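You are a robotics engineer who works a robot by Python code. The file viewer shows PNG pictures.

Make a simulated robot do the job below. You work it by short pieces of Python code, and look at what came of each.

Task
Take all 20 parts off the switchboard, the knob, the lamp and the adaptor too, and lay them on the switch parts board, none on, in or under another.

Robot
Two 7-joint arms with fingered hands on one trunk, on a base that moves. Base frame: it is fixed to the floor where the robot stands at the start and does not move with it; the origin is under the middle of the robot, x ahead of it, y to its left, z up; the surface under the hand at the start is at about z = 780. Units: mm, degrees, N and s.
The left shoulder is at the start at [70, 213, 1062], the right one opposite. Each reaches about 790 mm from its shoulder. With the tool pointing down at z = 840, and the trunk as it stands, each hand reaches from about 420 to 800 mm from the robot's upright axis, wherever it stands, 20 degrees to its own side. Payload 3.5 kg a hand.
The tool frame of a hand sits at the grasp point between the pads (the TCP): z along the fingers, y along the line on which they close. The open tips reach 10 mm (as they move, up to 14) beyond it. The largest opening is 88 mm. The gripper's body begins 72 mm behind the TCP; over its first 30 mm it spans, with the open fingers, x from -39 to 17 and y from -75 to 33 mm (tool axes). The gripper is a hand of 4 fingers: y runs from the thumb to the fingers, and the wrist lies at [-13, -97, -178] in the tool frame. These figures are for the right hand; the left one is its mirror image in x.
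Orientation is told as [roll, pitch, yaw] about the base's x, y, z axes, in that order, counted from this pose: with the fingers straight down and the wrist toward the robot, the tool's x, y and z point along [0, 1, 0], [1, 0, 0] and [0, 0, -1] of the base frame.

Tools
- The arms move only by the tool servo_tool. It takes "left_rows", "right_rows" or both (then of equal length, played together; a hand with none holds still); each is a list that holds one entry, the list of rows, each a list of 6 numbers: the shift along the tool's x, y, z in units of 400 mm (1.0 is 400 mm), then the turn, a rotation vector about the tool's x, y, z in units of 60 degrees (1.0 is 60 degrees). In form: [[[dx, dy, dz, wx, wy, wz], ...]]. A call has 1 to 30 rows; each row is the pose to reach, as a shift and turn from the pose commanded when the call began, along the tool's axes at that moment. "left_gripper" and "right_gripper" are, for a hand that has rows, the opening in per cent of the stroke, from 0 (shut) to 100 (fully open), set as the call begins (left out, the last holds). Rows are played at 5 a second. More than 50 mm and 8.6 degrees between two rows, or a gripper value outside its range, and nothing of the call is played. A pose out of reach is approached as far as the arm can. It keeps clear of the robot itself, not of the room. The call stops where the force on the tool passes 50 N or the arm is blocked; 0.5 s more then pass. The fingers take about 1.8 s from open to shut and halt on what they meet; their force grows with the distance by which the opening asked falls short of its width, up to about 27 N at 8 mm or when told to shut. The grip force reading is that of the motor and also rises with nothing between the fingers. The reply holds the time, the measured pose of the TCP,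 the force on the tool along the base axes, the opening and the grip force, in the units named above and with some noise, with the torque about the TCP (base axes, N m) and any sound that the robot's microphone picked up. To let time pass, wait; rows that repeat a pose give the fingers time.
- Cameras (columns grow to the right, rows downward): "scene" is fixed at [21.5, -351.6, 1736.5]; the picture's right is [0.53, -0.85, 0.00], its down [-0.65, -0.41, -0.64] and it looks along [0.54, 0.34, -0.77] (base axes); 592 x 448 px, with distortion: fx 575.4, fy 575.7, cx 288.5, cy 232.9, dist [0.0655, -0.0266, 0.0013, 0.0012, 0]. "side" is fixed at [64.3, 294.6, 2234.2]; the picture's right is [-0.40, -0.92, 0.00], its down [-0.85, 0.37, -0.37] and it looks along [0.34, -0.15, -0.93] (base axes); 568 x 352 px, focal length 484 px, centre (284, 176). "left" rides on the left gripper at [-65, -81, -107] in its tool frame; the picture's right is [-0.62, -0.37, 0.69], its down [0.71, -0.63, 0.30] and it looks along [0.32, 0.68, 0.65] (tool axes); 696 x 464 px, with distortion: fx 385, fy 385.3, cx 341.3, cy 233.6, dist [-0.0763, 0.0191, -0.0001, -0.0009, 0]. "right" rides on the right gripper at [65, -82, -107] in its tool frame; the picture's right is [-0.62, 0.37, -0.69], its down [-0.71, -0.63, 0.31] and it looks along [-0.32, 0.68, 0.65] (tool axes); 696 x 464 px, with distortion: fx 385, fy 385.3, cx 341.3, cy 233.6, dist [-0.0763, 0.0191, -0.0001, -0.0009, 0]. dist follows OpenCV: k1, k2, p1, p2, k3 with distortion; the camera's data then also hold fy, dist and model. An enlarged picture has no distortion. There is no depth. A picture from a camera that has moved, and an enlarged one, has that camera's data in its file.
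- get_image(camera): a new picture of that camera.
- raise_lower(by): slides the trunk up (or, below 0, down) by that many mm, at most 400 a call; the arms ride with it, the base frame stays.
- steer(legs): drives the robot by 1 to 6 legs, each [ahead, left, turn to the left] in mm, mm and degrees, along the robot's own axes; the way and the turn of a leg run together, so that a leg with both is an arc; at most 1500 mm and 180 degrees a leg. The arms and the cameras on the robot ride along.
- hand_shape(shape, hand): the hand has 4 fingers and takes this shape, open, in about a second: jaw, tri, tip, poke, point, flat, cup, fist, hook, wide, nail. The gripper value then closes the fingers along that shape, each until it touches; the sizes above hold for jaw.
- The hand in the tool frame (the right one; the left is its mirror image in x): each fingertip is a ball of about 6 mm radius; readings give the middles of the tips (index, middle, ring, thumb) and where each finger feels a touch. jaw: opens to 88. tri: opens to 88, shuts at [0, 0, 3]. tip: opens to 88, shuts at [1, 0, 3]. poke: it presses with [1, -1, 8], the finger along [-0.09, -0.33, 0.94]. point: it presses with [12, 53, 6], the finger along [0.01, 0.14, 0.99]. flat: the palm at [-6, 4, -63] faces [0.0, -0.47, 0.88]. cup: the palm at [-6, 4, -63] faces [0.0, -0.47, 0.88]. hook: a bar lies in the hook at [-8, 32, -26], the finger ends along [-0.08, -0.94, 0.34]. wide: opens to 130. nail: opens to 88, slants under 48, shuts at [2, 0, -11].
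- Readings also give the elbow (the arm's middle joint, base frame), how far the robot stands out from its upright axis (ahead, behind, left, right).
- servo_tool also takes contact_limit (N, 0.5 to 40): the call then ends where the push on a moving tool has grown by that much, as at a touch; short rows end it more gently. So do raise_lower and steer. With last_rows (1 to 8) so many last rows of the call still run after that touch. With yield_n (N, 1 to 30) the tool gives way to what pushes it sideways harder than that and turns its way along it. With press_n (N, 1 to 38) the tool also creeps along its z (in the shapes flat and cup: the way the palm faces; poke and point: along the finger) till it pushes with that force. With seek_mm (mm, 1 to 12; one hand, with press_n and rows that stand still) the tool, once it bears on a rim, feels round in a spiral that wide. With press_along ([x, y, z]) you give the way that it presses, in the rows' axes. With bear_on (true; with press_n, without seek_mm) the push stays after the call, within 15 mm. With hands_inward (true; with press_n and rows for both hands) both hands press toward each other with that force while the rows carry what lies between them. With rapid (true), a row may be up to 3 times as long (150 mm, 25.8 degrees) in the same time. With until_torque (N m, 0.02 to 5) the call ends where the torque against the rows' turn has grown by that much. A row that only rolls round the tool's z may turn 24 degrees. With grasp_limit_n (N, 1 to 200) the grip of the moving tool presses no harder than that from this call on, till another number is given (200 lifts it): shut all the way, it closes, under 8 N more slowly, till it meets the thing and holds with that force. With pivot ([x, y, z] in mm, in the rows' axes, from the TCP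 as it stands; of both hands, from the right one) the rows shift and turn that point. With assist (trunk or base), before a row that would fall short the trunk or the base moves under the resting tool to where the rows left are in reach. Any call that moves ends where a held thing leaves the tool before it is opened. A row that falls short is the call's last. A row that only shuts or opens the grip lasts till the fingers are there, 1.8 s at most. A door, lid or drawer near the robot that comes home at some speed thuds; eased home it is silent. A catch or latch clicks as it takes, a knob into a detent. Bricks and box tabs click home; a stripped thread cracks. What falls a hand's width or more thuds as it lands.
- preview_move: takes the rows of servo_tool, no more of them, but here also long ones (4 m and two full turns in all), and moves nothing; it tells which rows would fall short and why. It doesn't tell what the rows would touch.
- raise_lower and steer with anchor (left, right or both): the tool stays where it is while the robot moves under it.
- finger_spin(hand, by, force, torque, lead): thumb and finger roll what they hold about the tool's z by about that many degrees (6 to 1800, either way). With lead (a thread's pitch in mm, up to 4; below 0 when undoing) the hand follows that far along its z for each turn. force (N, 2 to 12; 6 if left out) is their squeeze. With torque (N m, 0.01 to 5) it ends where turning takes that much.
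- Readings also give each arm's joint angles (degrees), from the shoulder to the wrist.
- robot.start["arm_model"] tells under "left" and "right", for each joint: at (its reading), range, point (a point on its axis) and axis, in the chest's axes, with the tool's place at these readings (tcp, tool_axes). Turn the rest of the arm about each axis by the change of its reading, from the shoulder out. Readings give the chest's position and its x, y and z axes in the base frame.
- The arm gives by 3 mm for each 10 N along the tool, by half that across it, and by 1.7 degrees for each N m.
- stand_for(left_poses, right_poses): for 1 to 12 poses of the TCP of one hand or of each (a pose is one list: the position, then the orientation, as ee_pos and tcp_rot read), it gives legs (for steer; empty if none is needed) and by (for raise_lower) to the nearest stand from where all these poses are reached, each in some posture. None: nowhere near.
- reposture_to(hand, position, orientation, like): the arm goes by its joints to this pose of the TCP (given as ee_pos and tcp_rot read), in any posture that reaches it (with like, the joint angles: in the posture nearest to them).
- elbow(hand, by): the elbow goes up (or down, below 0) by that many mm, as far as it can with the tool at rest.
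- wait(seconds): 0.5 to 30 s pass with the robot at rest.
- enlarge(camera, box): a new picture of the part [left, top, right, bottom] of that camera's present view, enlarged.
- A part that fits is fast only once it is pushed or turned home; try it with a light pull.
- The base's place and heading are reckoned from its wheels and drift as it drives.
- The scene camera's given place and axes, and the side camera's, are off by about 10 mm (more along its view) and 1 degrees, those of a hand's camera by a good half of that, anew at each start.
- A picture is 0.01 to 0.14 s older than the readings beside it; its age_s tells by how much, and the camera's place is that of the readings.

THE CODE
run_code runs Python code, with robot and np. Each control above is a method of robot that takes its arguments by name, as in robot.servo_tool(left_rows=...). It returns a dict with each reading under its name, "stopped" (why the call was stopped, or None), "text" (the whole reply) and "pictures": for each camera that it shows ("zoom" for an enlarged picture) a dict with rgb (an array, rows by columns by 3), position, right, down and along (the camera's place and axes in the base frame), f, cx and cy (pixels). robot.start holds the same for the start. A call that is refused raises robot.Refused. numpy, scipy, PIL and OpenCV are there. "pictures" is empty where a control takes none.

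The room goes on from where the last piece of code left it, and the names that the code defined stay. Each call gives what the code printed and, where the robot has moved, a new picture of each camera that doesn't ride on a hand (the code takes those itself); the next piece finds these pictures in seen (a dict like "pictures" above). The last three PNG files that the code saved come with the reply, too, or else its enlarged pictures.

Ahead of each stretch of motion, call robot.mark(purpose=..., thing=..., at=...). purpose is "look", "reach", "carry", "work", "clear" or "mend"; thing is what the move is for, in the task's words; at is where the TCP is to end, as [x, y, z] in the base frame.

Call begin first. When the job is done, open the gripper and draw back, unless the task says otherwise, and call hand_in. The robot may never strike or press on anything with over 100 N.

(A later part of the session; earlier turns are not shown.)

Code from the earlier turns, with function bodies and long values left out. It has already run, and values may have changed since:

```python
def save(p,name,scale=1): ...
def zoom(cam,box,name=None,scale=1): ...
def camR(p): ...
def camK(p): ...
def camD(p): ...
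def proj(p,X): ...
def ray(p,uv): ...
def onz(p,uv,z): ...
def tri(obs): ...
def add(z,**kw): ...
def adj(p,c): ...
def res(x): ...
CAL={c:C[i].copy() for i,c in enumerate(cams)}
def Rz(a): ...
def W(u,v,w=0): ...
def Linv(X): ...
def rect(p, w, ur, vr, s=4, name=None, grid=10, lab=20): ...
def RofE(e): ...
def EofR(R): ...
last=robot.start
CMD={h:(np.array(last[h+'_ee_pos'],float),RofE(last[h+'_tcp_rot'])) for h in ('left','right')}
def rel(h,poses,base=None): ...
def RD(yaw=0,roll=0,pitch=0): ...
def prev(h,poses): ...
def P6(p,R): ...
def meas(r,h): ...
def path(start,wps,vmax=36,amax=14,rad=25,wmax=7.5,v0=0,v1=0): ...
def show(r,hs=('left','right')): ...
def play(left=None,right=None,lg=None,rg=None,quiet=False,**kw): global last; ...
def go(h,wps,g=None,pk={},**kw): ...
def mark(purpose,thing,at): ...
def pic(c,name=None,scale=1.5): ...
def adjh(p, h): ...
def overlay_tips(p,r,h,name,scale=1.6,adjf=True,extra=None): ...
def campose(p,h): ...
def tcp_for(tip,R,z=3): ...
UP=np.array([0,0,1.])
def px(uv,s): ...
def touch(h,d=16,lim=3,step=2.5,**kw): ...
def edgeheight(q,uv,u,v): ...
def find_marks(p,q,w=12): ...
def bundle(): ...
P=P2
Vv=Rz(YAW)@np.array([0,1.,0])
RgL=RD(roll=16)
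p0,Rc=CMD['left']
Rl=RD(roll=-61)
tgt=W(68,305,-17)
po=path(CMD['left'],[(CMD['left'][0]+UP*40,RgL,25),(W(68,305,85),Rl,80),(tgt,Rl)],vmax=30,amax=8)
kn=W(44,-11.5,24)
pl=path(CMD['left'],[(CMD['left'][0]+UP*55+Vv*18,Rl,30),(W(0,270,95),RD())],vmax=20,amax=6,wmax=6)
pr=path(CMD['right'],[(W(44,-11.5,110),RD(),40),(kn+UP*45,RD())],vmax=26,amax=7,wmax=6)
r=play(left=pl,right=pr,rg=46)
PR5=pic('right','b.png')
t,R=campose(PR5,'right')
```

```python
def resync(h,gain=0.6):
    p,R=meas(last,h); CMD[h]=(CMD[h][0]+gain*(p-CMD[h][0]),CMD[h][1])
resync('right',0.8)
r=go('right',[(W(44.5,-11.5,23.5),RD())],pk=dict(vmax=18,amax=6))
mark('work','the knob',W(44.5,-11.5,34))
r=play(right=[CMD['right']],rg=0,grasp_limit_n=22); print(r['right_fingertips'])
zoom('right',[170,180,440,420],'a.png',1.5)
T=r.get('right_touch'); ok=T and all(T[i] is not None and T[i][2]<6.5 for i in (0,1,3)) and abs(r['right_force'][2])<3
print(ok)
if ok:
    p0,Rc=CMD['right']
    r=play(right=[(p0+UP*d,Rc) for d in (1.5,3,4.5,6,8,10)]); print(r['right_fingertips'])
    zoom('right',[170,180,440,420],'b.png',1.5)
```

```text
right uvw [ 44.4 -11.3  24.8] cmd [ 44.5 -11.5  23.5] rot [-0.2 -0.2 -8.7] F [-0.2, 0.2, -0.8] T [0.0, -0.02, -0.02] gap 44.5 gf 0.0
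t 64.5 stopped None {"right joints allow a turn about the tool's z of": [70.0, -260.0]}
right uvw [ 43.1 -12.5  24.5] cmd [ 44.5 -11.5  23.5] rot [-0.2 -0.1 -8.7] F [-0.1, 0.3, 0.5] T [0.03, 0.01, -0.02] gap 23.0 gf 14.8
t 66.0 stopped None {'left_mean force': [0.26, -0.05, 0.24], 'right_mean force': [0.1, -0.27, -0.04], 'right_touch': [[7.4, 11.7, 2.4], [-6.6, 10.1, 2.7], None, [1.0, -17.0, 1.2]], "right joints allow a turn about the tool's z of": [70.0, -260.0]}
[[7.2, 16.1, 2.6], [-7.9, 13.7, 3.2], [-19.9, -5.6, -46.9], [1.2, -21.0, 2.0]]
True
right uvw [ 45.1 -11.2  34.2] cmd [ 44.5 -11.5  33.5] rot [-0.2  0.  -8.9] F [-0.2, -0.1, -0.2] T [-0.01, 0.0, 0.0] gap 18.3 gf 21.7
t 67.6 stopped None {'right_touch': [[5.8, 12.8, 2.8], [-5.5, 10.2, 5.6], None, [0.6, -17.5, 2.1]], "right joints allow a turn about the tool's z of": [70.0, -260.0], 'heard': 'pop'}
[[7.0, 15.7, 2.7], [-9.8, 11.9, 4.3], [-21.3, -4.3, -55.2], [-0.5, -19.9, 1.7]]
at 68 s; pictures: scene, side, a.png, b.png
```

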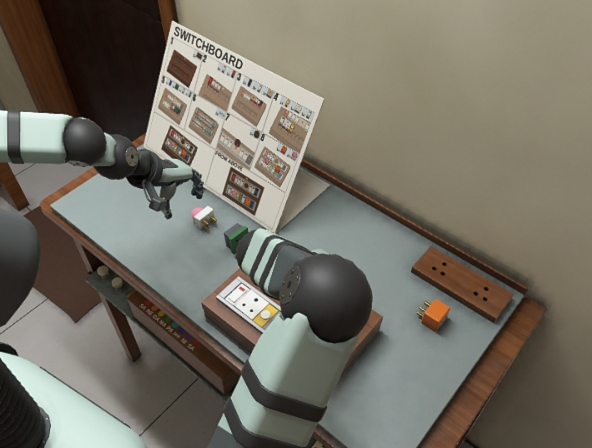

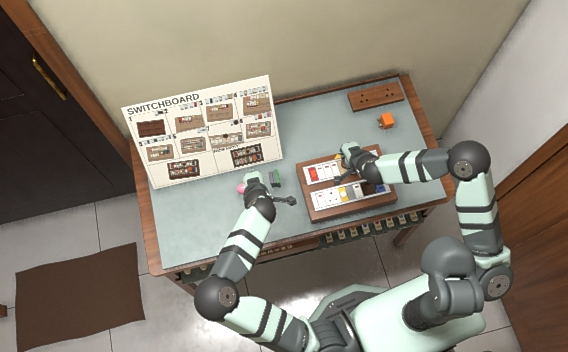

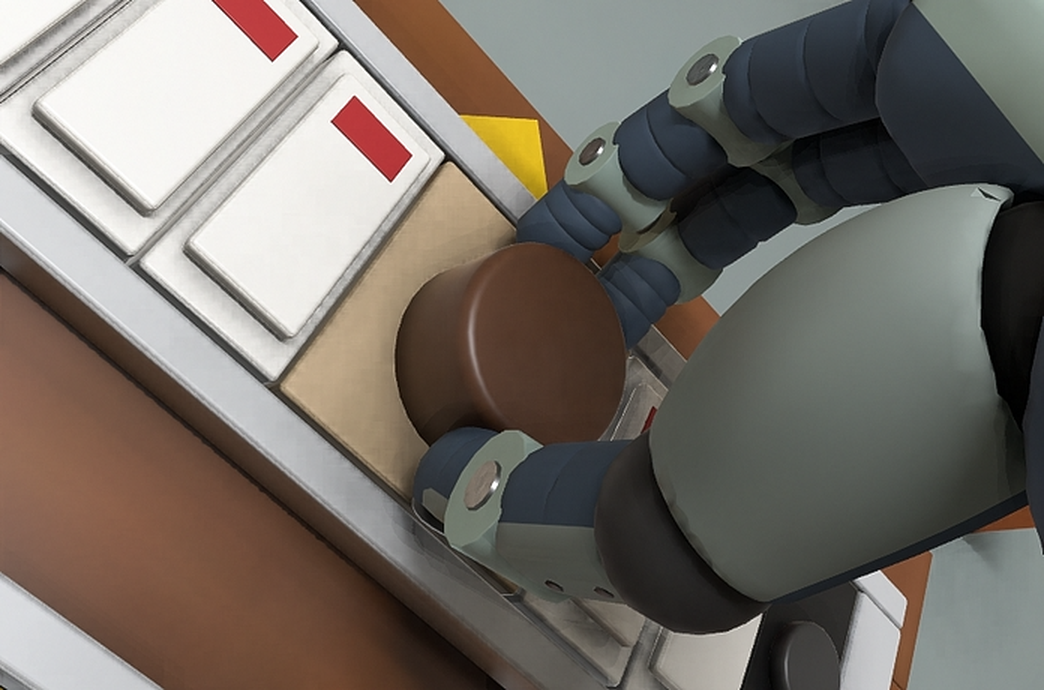

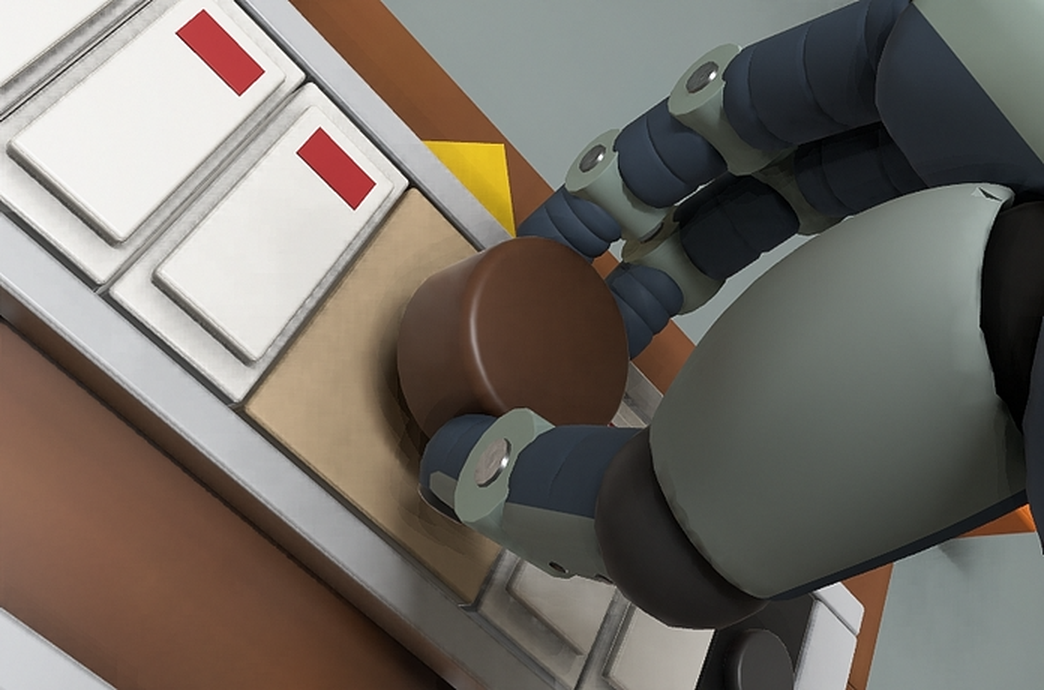

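```python
mark('carry','the knob',W(122,-262,-34))
po=path(CMD['right'],[(CMD['right'][0]+UP*40,RD(),22),(W(122,-262,60),RD(),65),(W(122,-262,-27),RD())],vmax=34,amax=9)
print(len(po),prev('right',po)[:40])
r=play(right=po,grasp_limit_n=12)
r=touch('right',d=14)
pic('right','a.png');
```

```text
14 every row is in reach
right fingertips a
right uvw [ 124.3 -262.5  -23.9] cmd [ 122. -262.  -27.] rot [-0.2  0.  -8.9] F [0.3, -0.2, 0.0] T [0.01, 0.01, 0.01] gap 20.1 gf 12.0
t 71.3 stopped None {'right_touch': [[7.5, 12.5, 3.4], [-6.4, 9.5, 3.4], None, [2.6, -17.0, 2.2]], "right joints allow a turn about the tool's z of": [100.0, -110.0]}
right uvw [ 123.4 -261.9  -36.2] cmd [ 123.4 -261.9  -36.2] rot [-0.2  0.  -8.9] F [0.5, -0.3, 1.2] T [0.0, 0.0, 0.01] gap 20.9 gf 12.0
t 73.2 stopped stopped in row 6 (right hand): the force on the tool changed by as much as was asked; the commanded pose now lies on the row's line, as far along as the tool got {'right_touch': [[5.9, 11.8, 3.3], [-6.2, 10.3, 3.6], None, [0.6, -17.0, 1.2]], "right joints allow a turn about the tool's z of": [100.0, -110.0], 'stopped in row 6 (right hand)': "the force on the tool changed by as much as was asked; the commanded pose now lies on the row's line, as far along as the tool got"}
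at 73 s; pictures: scene, side, a.png
```

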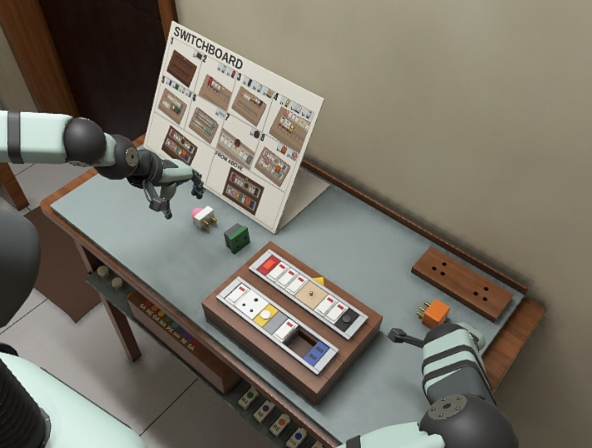

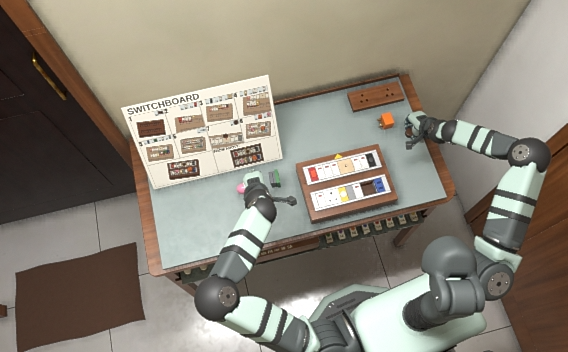

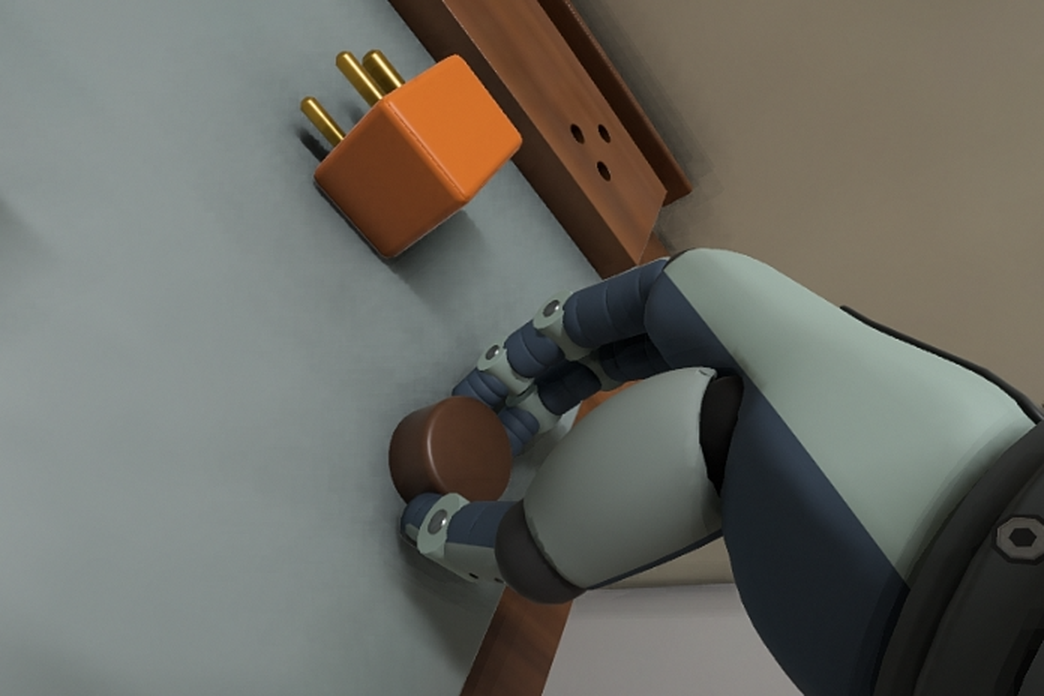

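```python
mark('reach','the back frame',W(44,0,10))
p0,Rc=CMD['right']
po=[CMD['right']]*3+path(CMD['right'],[(W(122,-262,62),RD(),55),(W(44,0,62),RD(),35),(W(44,0,24),RD())],vmax=36,amax=10)
print(len(po),prev('right',po)[:40])
r=play(right=po,rg=72)
p=pic('right','a.png'); t,R=campose(p,'right'); print(Linv(t),EofR(R),r['right_fingertips'])
rect(adjh(p,'right'),10,(-60,110),(-100,150),4,'b.png');
```

```text
17 every row is in reach
right fingertips a
right uvw [43.6 -0.4 23.8] cmd [44.  0. 24.] rot [-0.2  0.  -8.9] F [-0.7, 0.1, 1.0] T [0.02, -0.03, 0.01] gap 72.9 gf 0.1
t 79.1 stopped None {"right joints allow a turn about the tool's z of": [60.0, -260.0]}
[42.9  -0.62 23.86] [-0.27  0.22 -8.59] [[7.0, 42.2, 3.7], [-7.6, 42.2, 4.1], [-21.1, -6.0, -46.9], [-0.1, -43.6, 3.8]]
at 79 s; pictures: scene, side, a.png, b.png
```

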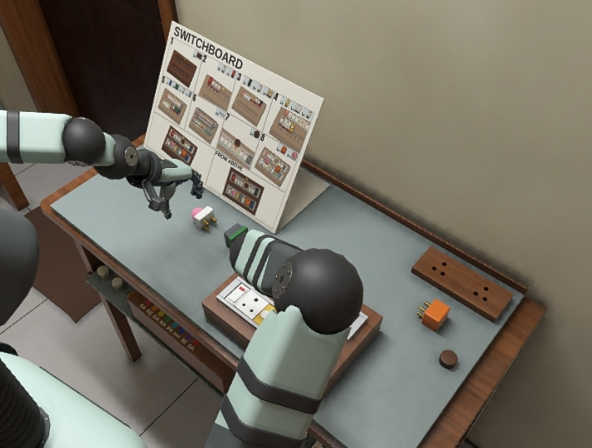

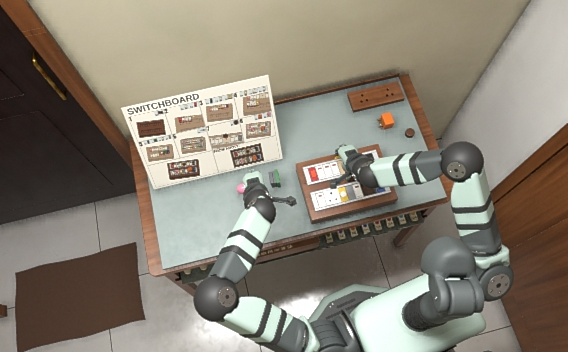

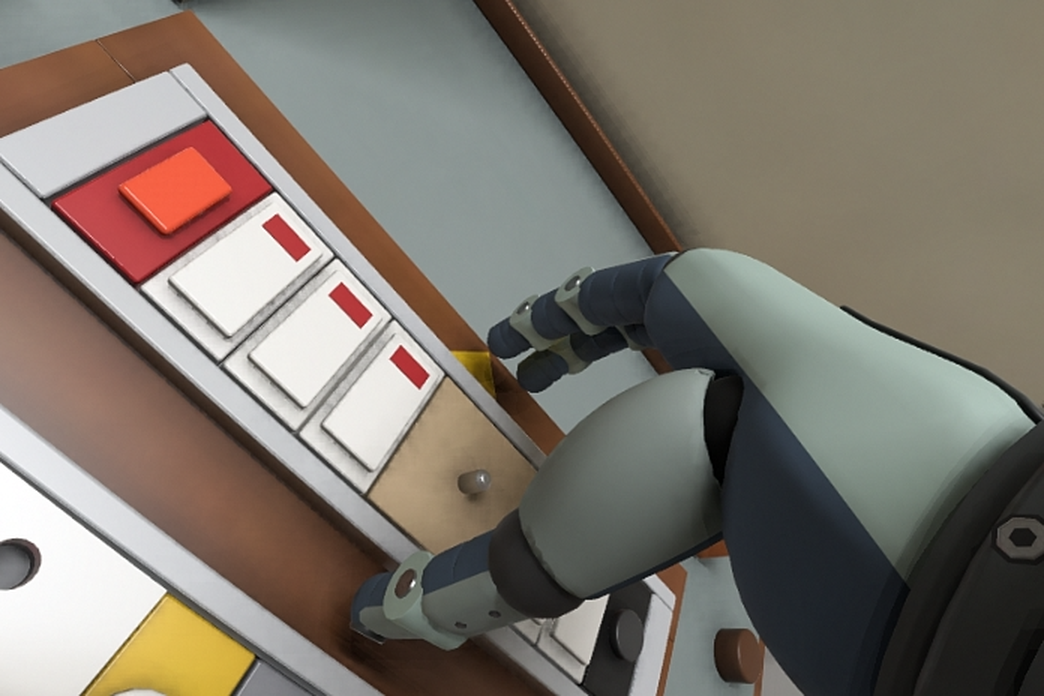

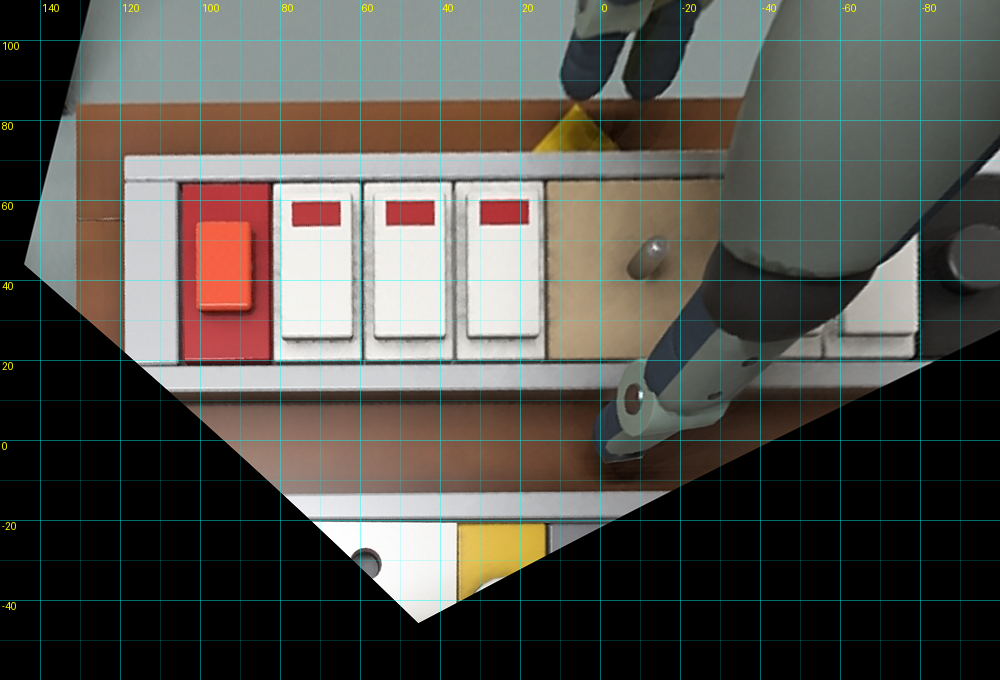

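```python
r=touch('right',d=18,lim=2.5,step=3)
mark('work','the back frame',W(44,0,22))
r=play(right=[CMD['right']],rg=0,grasp_limit_n=18); print(r['right_fingertips'])
zoom('right',[170,180,440,450],'a.png',1.5);
```

```text
right uvw [41.8 -1.1 12.9] cmd [41.8 -1.1 12.9] rot [-0.3  0.  -8.9] F [0.3, -0.1, 0.8] T [0.01, 0.02, 0.01] gap 72.7 gf 0.0
t 80.8 stopped stopped in row 6 (right hand): the force on the tool changed by as much as was asked; the commanded pose now lies on the row's line, as far along as the tool got {"right joints allow a turn about the tool's z of": [70.0, -260.0], 'stopped in row 6 (right hand)': "the force on the tool changed by as much as was asked; the commanded pose now lies on the row's line, as far along as the tool got"}
right uvw [41.8 -1.4 13.2] cmd [41.8 -1.1 12.9] rot [-0.3  0.1 -8.8] F [0.6, -0.4, 0.9] T [0.02, 0.0, 0.02] gap 55.8 gf 17.6
t 82.3 stopped None {'left_mean force': [-0.16, 0.0, 0.17], 'right_mean force': [0.63, -0.05, 0.23], 'right_touch': [[7.1, 29.9, 4.3], [-7.4, 29.9, 3.4], None, [0.0, -29.6, 2.1]], "right joints allow a turn about the tool's z of": [70.0, -260.0]}
[[7.1, 33.0, 3.8], [-7.4, 33.9, 3.0], [-20.8, -7.4, -49.6], [-0.2, -34.3, 2.9]]
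at 82 s; pictures: scene, side, a.png
```

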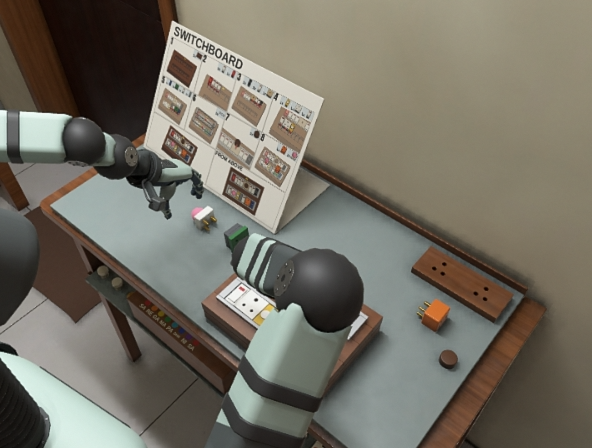

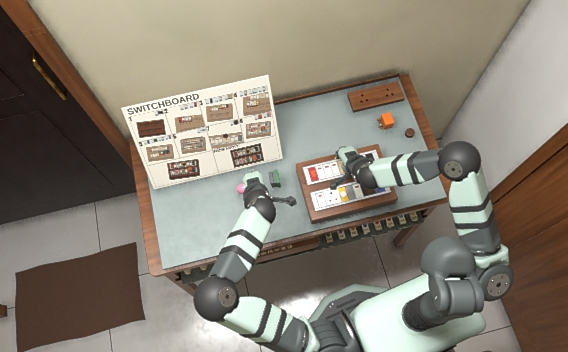

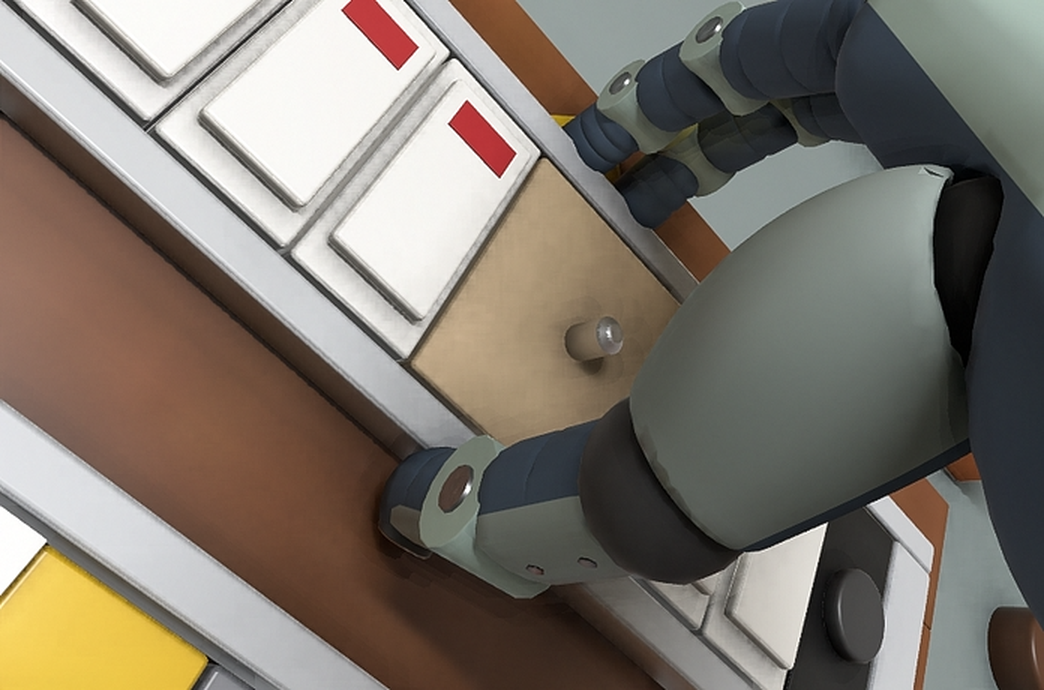

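```python
zoom('right',[225,355,315,435],'a.png',1.3)
p0,Rc=CMD['right']
r=play(right=[(p0+UP*d,Rc) for d in (1.5,3,4.5,6.5,9,12)]); print(r['right_fingertips'])
pic('right','b.png'); zoom('side',[285,135,410,230],'c.png',1.8);
```

```text
right uvw [41.8 -1.  24.5] cmd [41.8 -1.1 24.9] rot [-0.2  0.  -8.8] F [-0.2, -0.6, -0.4] T [-0.02, 0.02, 0.03] gap 54.3 gf 17.9
t 84.0 stopped None {'right_touch': [[7.0, 29.4, 3.5], [-7.1, 30.1, 3.3], None, [0.7, -30.4, 2.7]], "right joints allow a turn about the tool's z of": [60.0, -260.0], 'heard': 'pop'}
[[7.1, 33.0, 3.8], [-6.7, 32.5, 3.8], [-21.2, -4.1, -55.6], [-0.2, -34.3, 2.9]]
at 84 s; pictures: scene, side, a.png, b.png, c.png
```

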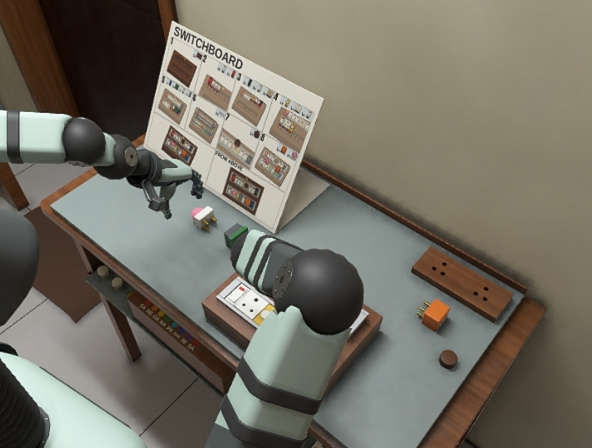

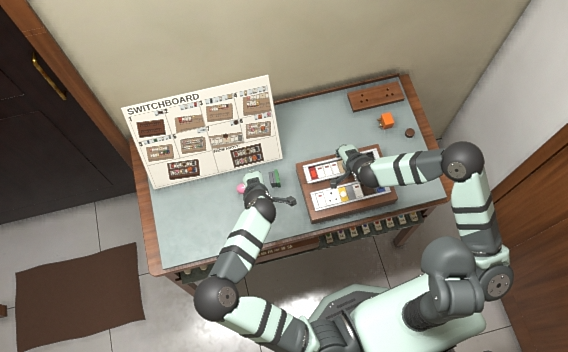

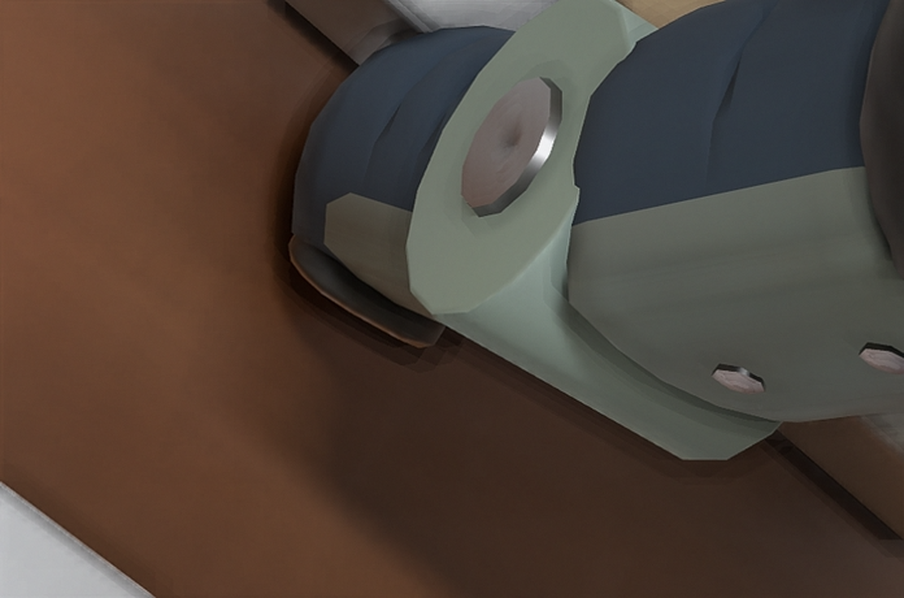

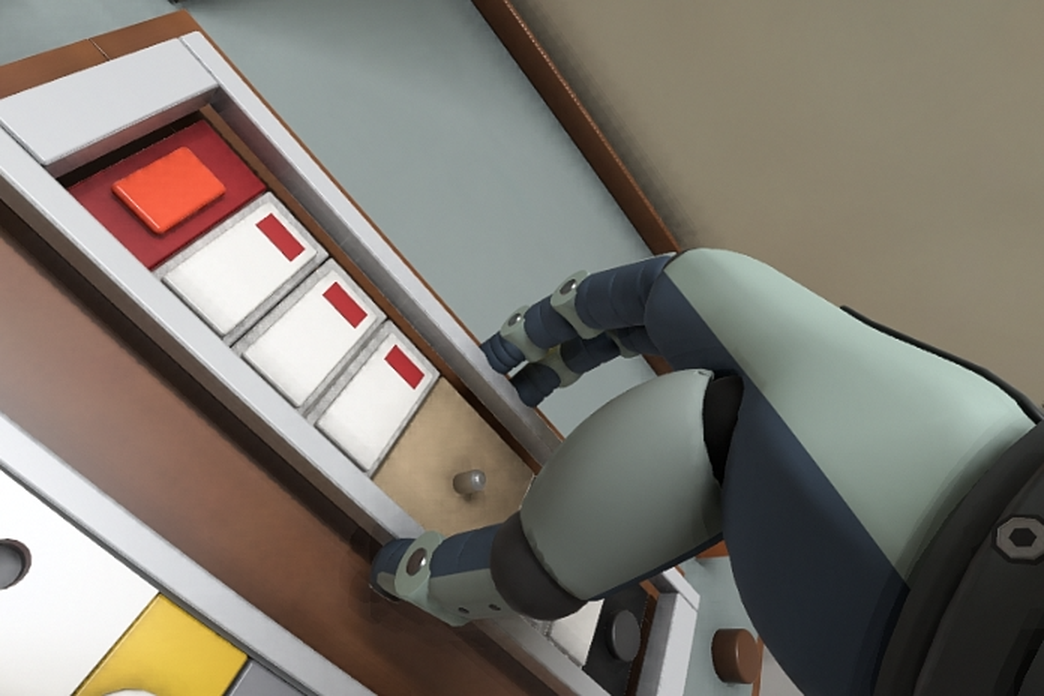

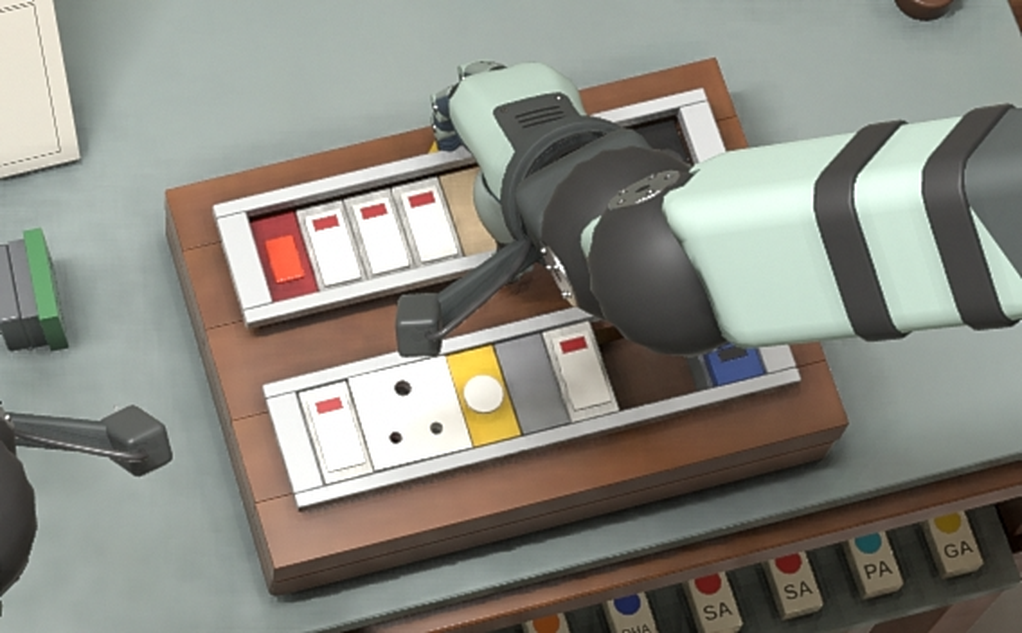

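```python
print(Linv(P['kFL']),Linv(P['cBR']))
mark('carry','the back frame',W(255,27,-35))
po=path(CMD['right'],[(CMD['right'][0]+UP*32,RD(),18),(W(255,27,50),RD(),55),(W(255,27,-27),RD())],vmax=28,amax=7)
tx=prev('right',po);print(len(po),tx[:200])
if tx.startswith('every'):
    r=play(right=po)
    pic('right','a.png')
    r=touch('right',d=14,lim=2.5)
    zoom('side',[270,70,420,170],'b.png',1.8)
```

```text
[ 246.27 -105.76  -31.32] [140.04 165.01 -43.2 ]
15 right hand would fall short: row 14, 15 (row 14: the arm is stretched; short by 8.0 mm and 0.0 degrees; the last pose is in reach with the trunk moved by -50.0 mm; with assist the robot looks for a pl
at 84 s; pictures: scene, side
```

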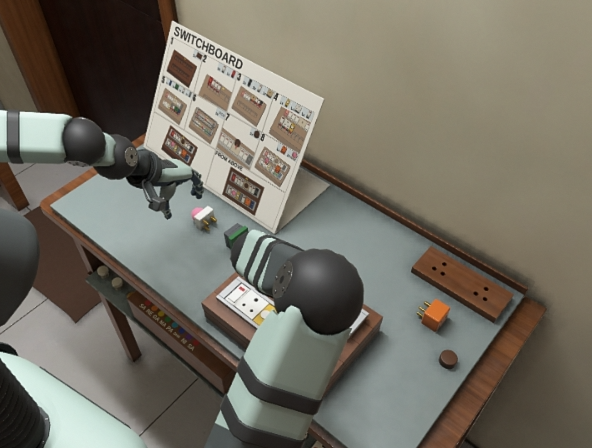

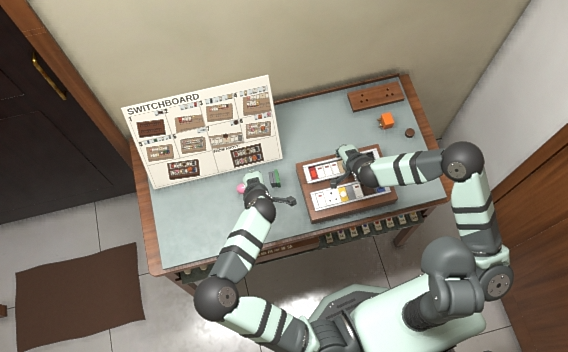

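```python
for u,v in ((240,22),(232,22),(225,10)):
    print(u,v,prev('right',[(W(u,v,50),RD()),(W(u,v,-42),RD())])[:120])
for u,v in ((70,468),(60,465),(-75,380)):
    print(u,v,prev('left',[(W(u,v,50),RD()),(W(u,v,-42),RD())])[:120])
rect(adj(pic('side'),CAL['side']),-40,(-200,420),(-360,680),1.2,'c.png',grid=50,lab=100);
```

```text
240 22 every row is in reach
right fingertips at the last pose, as now bent (base frame): [[763.0, -83.0, 800.0], [761.0, -96.0
232 22 every row is in reach
right fingertips at the last pose, as now bent (base frame): [[755.0, -81.0, 800.0], [753.0, -95.0
225 10 every row is in reach
right fingertips at the last pose, as now bent (base frame): [[746.0, -92.0, 800.0], [744.0, -106.
70 468 every row is in reach
left fingertips at the last pose, as now bent (base frame): [[660.0, 368.0, 801.0], [662.0, 382.0,
60 465 every row is in reach
left fingertips at the last pose, as now bent (base frame): [[650.0, 367.0, 801.0], [652.0, 381.0,
-75 380 every row is in reach
left fingertips at the last pose, as now bent (base frame): [[504.0, 303.0, 801.0], [506.0, 316.0,
at 84 s; pictures: scene, side, c.png
```

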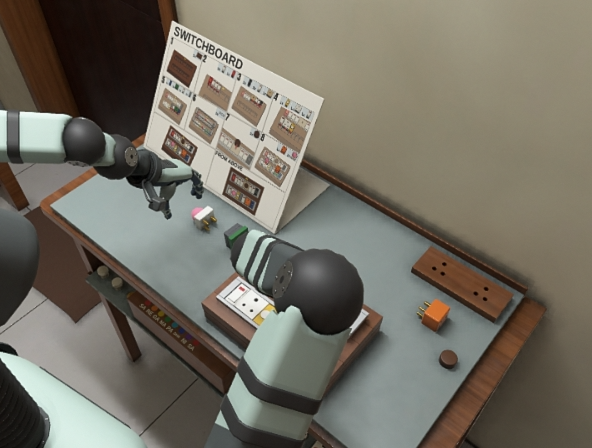

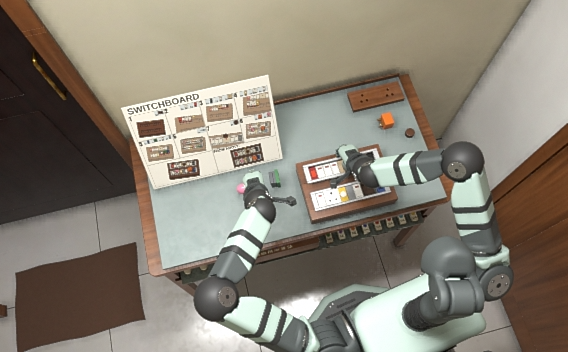

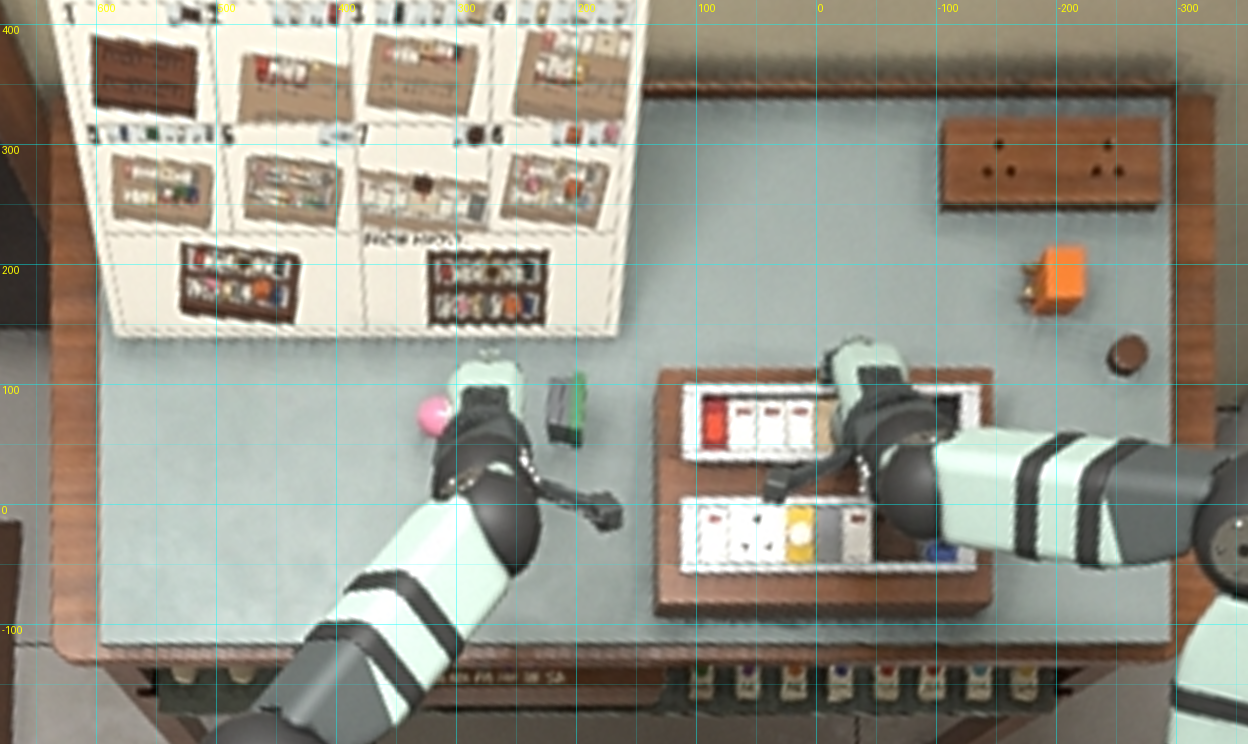

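```python
mark('carry','the back frame',W(239,26,-35))
po=path(CMD['right'],[(CMD['right'][0]+UP*32,RD(),18),(W(239,26,50),RD(),55),(W(239,26,-27),RD())],vmax=28,amax=7)
tx=prev('right',po);print(len(po),tx[:60])
if tx.startswith('every'):
    r=play(right=po)
    r=touch('right',d=14,lim=2.5)
    pic('right','a.png')
    zoom('side',[270,70,420,170],'b.png',1.8)
```

```text
14 every row is in reach
right fingertips at the last pose, as 
right uvw [241.9  28.6 -28.9] cmd [239.  26. -27.] rot [ 0.4  0.  -8.3] F [0.2, 0.5, -0.4] T [0.02, 0.0, 0.0] gap 53.5 gf 17.8
t 88.0 stopped None {'right_touch': [[7.4, 29.5, 3.9], [-6.5, 29.9, 3.7], None, [-0.1, -29.8, 2.6]], "right joints allow a turn about the tool's z of": [10.0, -40.0]}
right uvw [240.1  27.7 -38.1] cmd [240.1  27.7 -38.1] rot [ 0.4  0.  -8.3] F [-0.3, 0.5, 0.6] T [0.01, -0.01, 0.0] gap 53.2 gf 17.9
t 89.9 stopped stopped in row 6 (right hand): the force on the tool changed by as much as was asked; the commanded pose now lies on the row's line, as far along as the tool got {'right_touch': [[6.6, 29.7, 4.2], [-6.7, 30.2, 3.6], None, [0.0, -30.5, 2.8]], "right joints allow a turn about the tool's z of": [10.0, -40.0], 'stopped in row 6 (right hand)': "the force on the tool changed by as much as was asked; the commanded pose now lies on the row's line, as far along as the tool got"}
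at 90 s; pictures: scene, side, a.png, b.png
```

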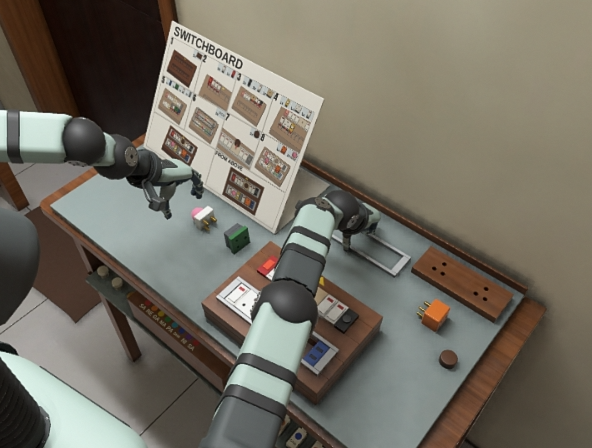

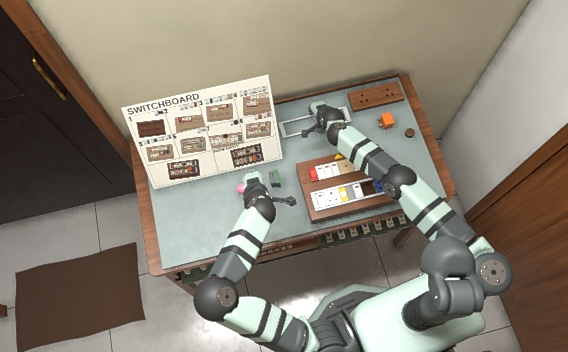

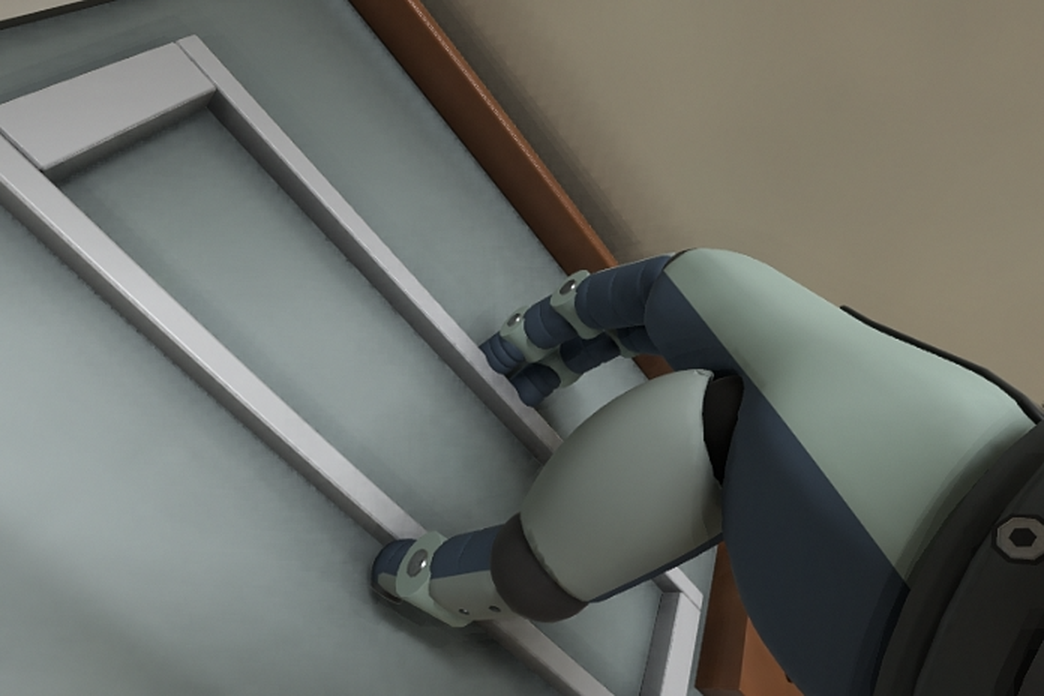

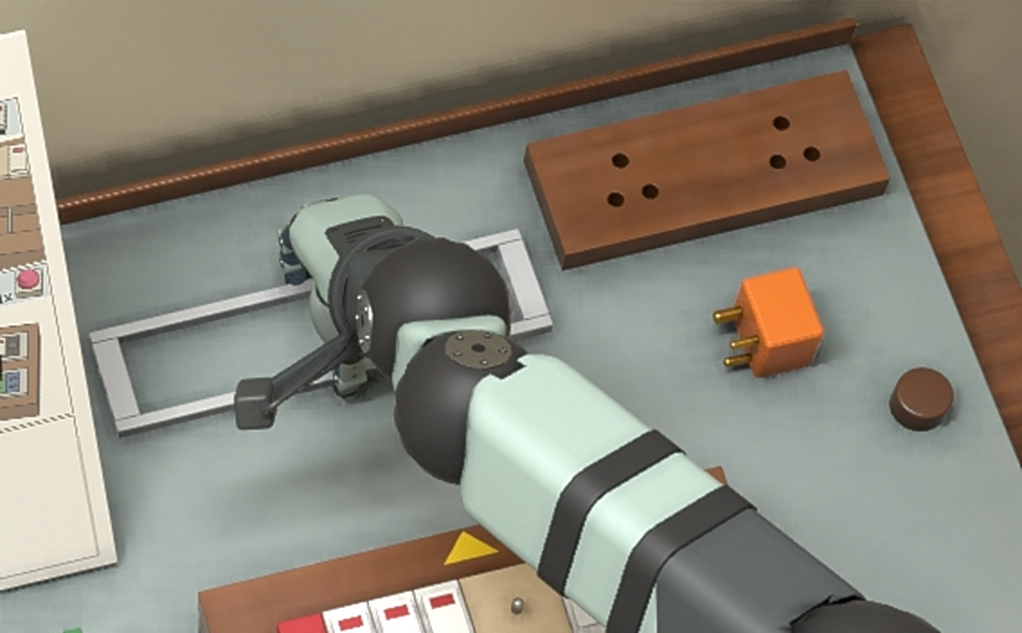

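```python
mark('reach','the front frame',W(-42,0,13))
p0,Rc=CMD['right']
po=[CMD['right']]*3+path(CMD['right'],[(W(239,26,62),RD(),50),(W(-42,0,62),RD(),35),(W(-42,0,23),RD())],vmax=34,amax=10)
tx=prev('right',po);print(len(po),tx[:60])
r=play(right=po,rg=72)
p=pic('right','a.png'); t,R=campose(p,'right'); print(Linv(t),EofR(R),r['right_fingertips'])
```

```text
18 every row is in reach
right fingertips at the last pose, as 
right uvw [-42.9  -0.   24.3] cmd [-42.   0.  23.] rot [ 0.   0.  -8.8] F [-0.7, -0.1, -0.4] T [-0.03, 0.02, -0.01] gap 73.4 gf 0.0
t 95.5 stopped None {"right joints allow a turn about the tool's z of": [60.0, -210.0]}
[-41.55  -0.52  24.47] [-0.1   0.28 -8.88] [[8.2, 40.7, 3.7], [-8.2, 41.8, 4.5], [-20.9, -5.9, -46.7], [-0.1, -43.2, 3.1]]
at 96 s; pictures: scene, side, a.png
```

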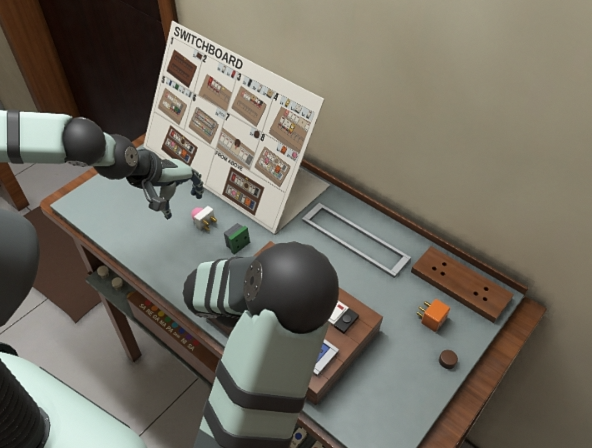

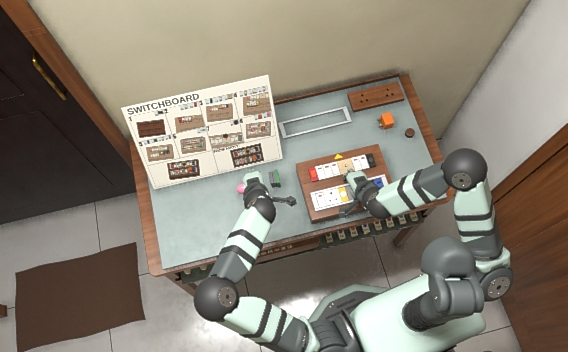

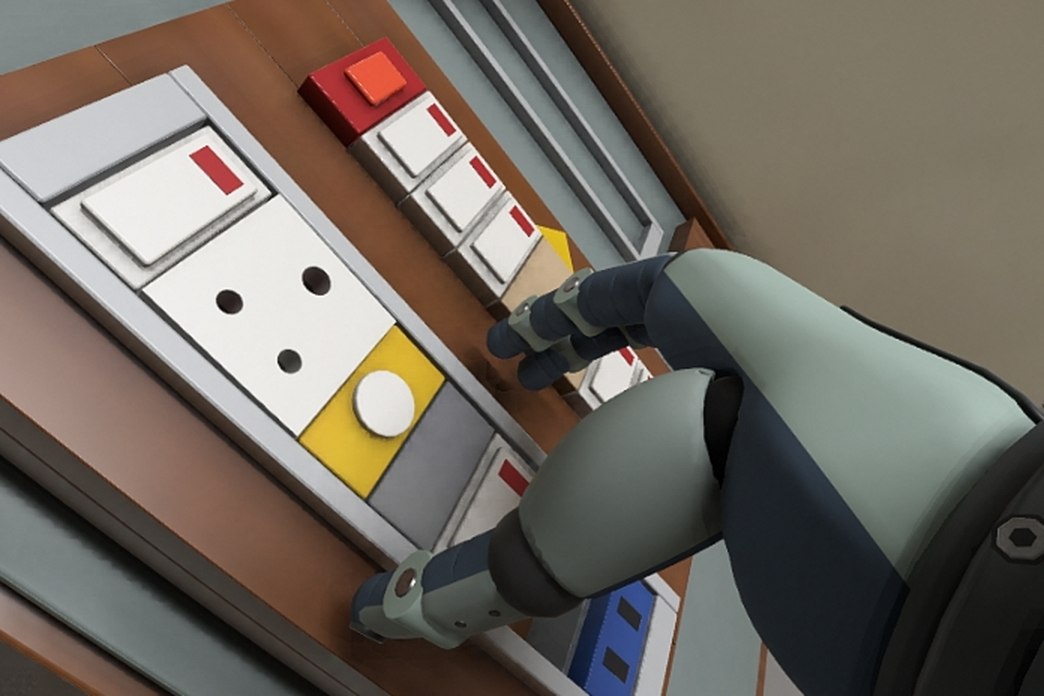

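```python
r=touch('right',d=18,lim=2.5,step=3)
mark('work','the front frame',W(-42,0,25))
r=play(right=[CMD['right']],rg=0,grasp_limit_n=14); print(r['right_fingertips'])
T=r.get('right_touch'); ok=T and all(T[i] is not None and T[i][2]<6.5 for i in (0,1,3))
if ok:
    p0,Rc=CMD['right']
    r=play(right=[(p0+UP*d,Rc) for d in (1.5,3.5,6,9,13)]); print(r['right_fingertips'])
pic('right','b.png'); zoom('side',[285,135,410,230],'c.png',1.8);
```

```text
right uvw [-43.1   1.5  13.6] cmd [-43.1   1.5  13.6] rot [ 0.   0.  -8.7] F [0.3, -0.4, -0.2] T [0.0, -0.02, -0.01] gap 73.2 gf 0.0
t 97.2 stopped stopped in row 6 (right hand): the force on the tool changed by as much as was asked; the commanded pose now lies on the row's line, as far along as the tool got {"right joints allow a turn about the tool's z of": [60.0, -210.0], 'stopped in row 6 (right hand)': "the force on the tool changed by as much as was asked; the commanded pose now lies on the row's line, as far along as the tool got"}
right uvw [-43.6   1.3  13.5] cmd [-43.1   1.5  13.6] rot [ 0.   0.  -8.7] F [0.1, 0.5, -0.2] T [0.01, 0.07, -0.02] gap 56.5 gf 14.1
t 98.5 stopped None {'left_mean force': [-0.26, -0.21, 0.05], 'right_mean force': [-0.15, 0.25, 0.02], 'right_touch': [[6.8, 28.6, 4.5], [-6.8, 29.2, 3.0], None, [0.7, -30.6, 3.2]], "right joints allow a turn about the tool's z of": [60.0, -210.0]}
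[[7.1, 33.2, 2.5], [-6.8, 31.8, 3.1], [-21.0, -5.7, -47.9], [-0.4, -35.1, 3.1]]
right uvw [-43.4  -0.7  24.9] cmd [-43.1   1.5  26.6] rot [ 0.   0.  -8.8] F [-0.2, -0.5, -1.1] T [-0.03, 0.0, 0.0] gap 55.1 gf 13.9
t 99.9 stopped None {'right_touch': [[8.1, 29.2, 3.1], [-8.7, 29.5, 2.9], None, [-0.3, -31.0, 3.0]], "right joints allow a turn about the tool's z of": [60.0, -210.0]}
[[8.7, 32.8, 3.6], [-8.2, 32.8, 2.9], [-21.3, -3.8, -55.8], [-0.4, -35.1, 3.1]]
at 100 s; pictures: scene, side, b.png, c.png
```

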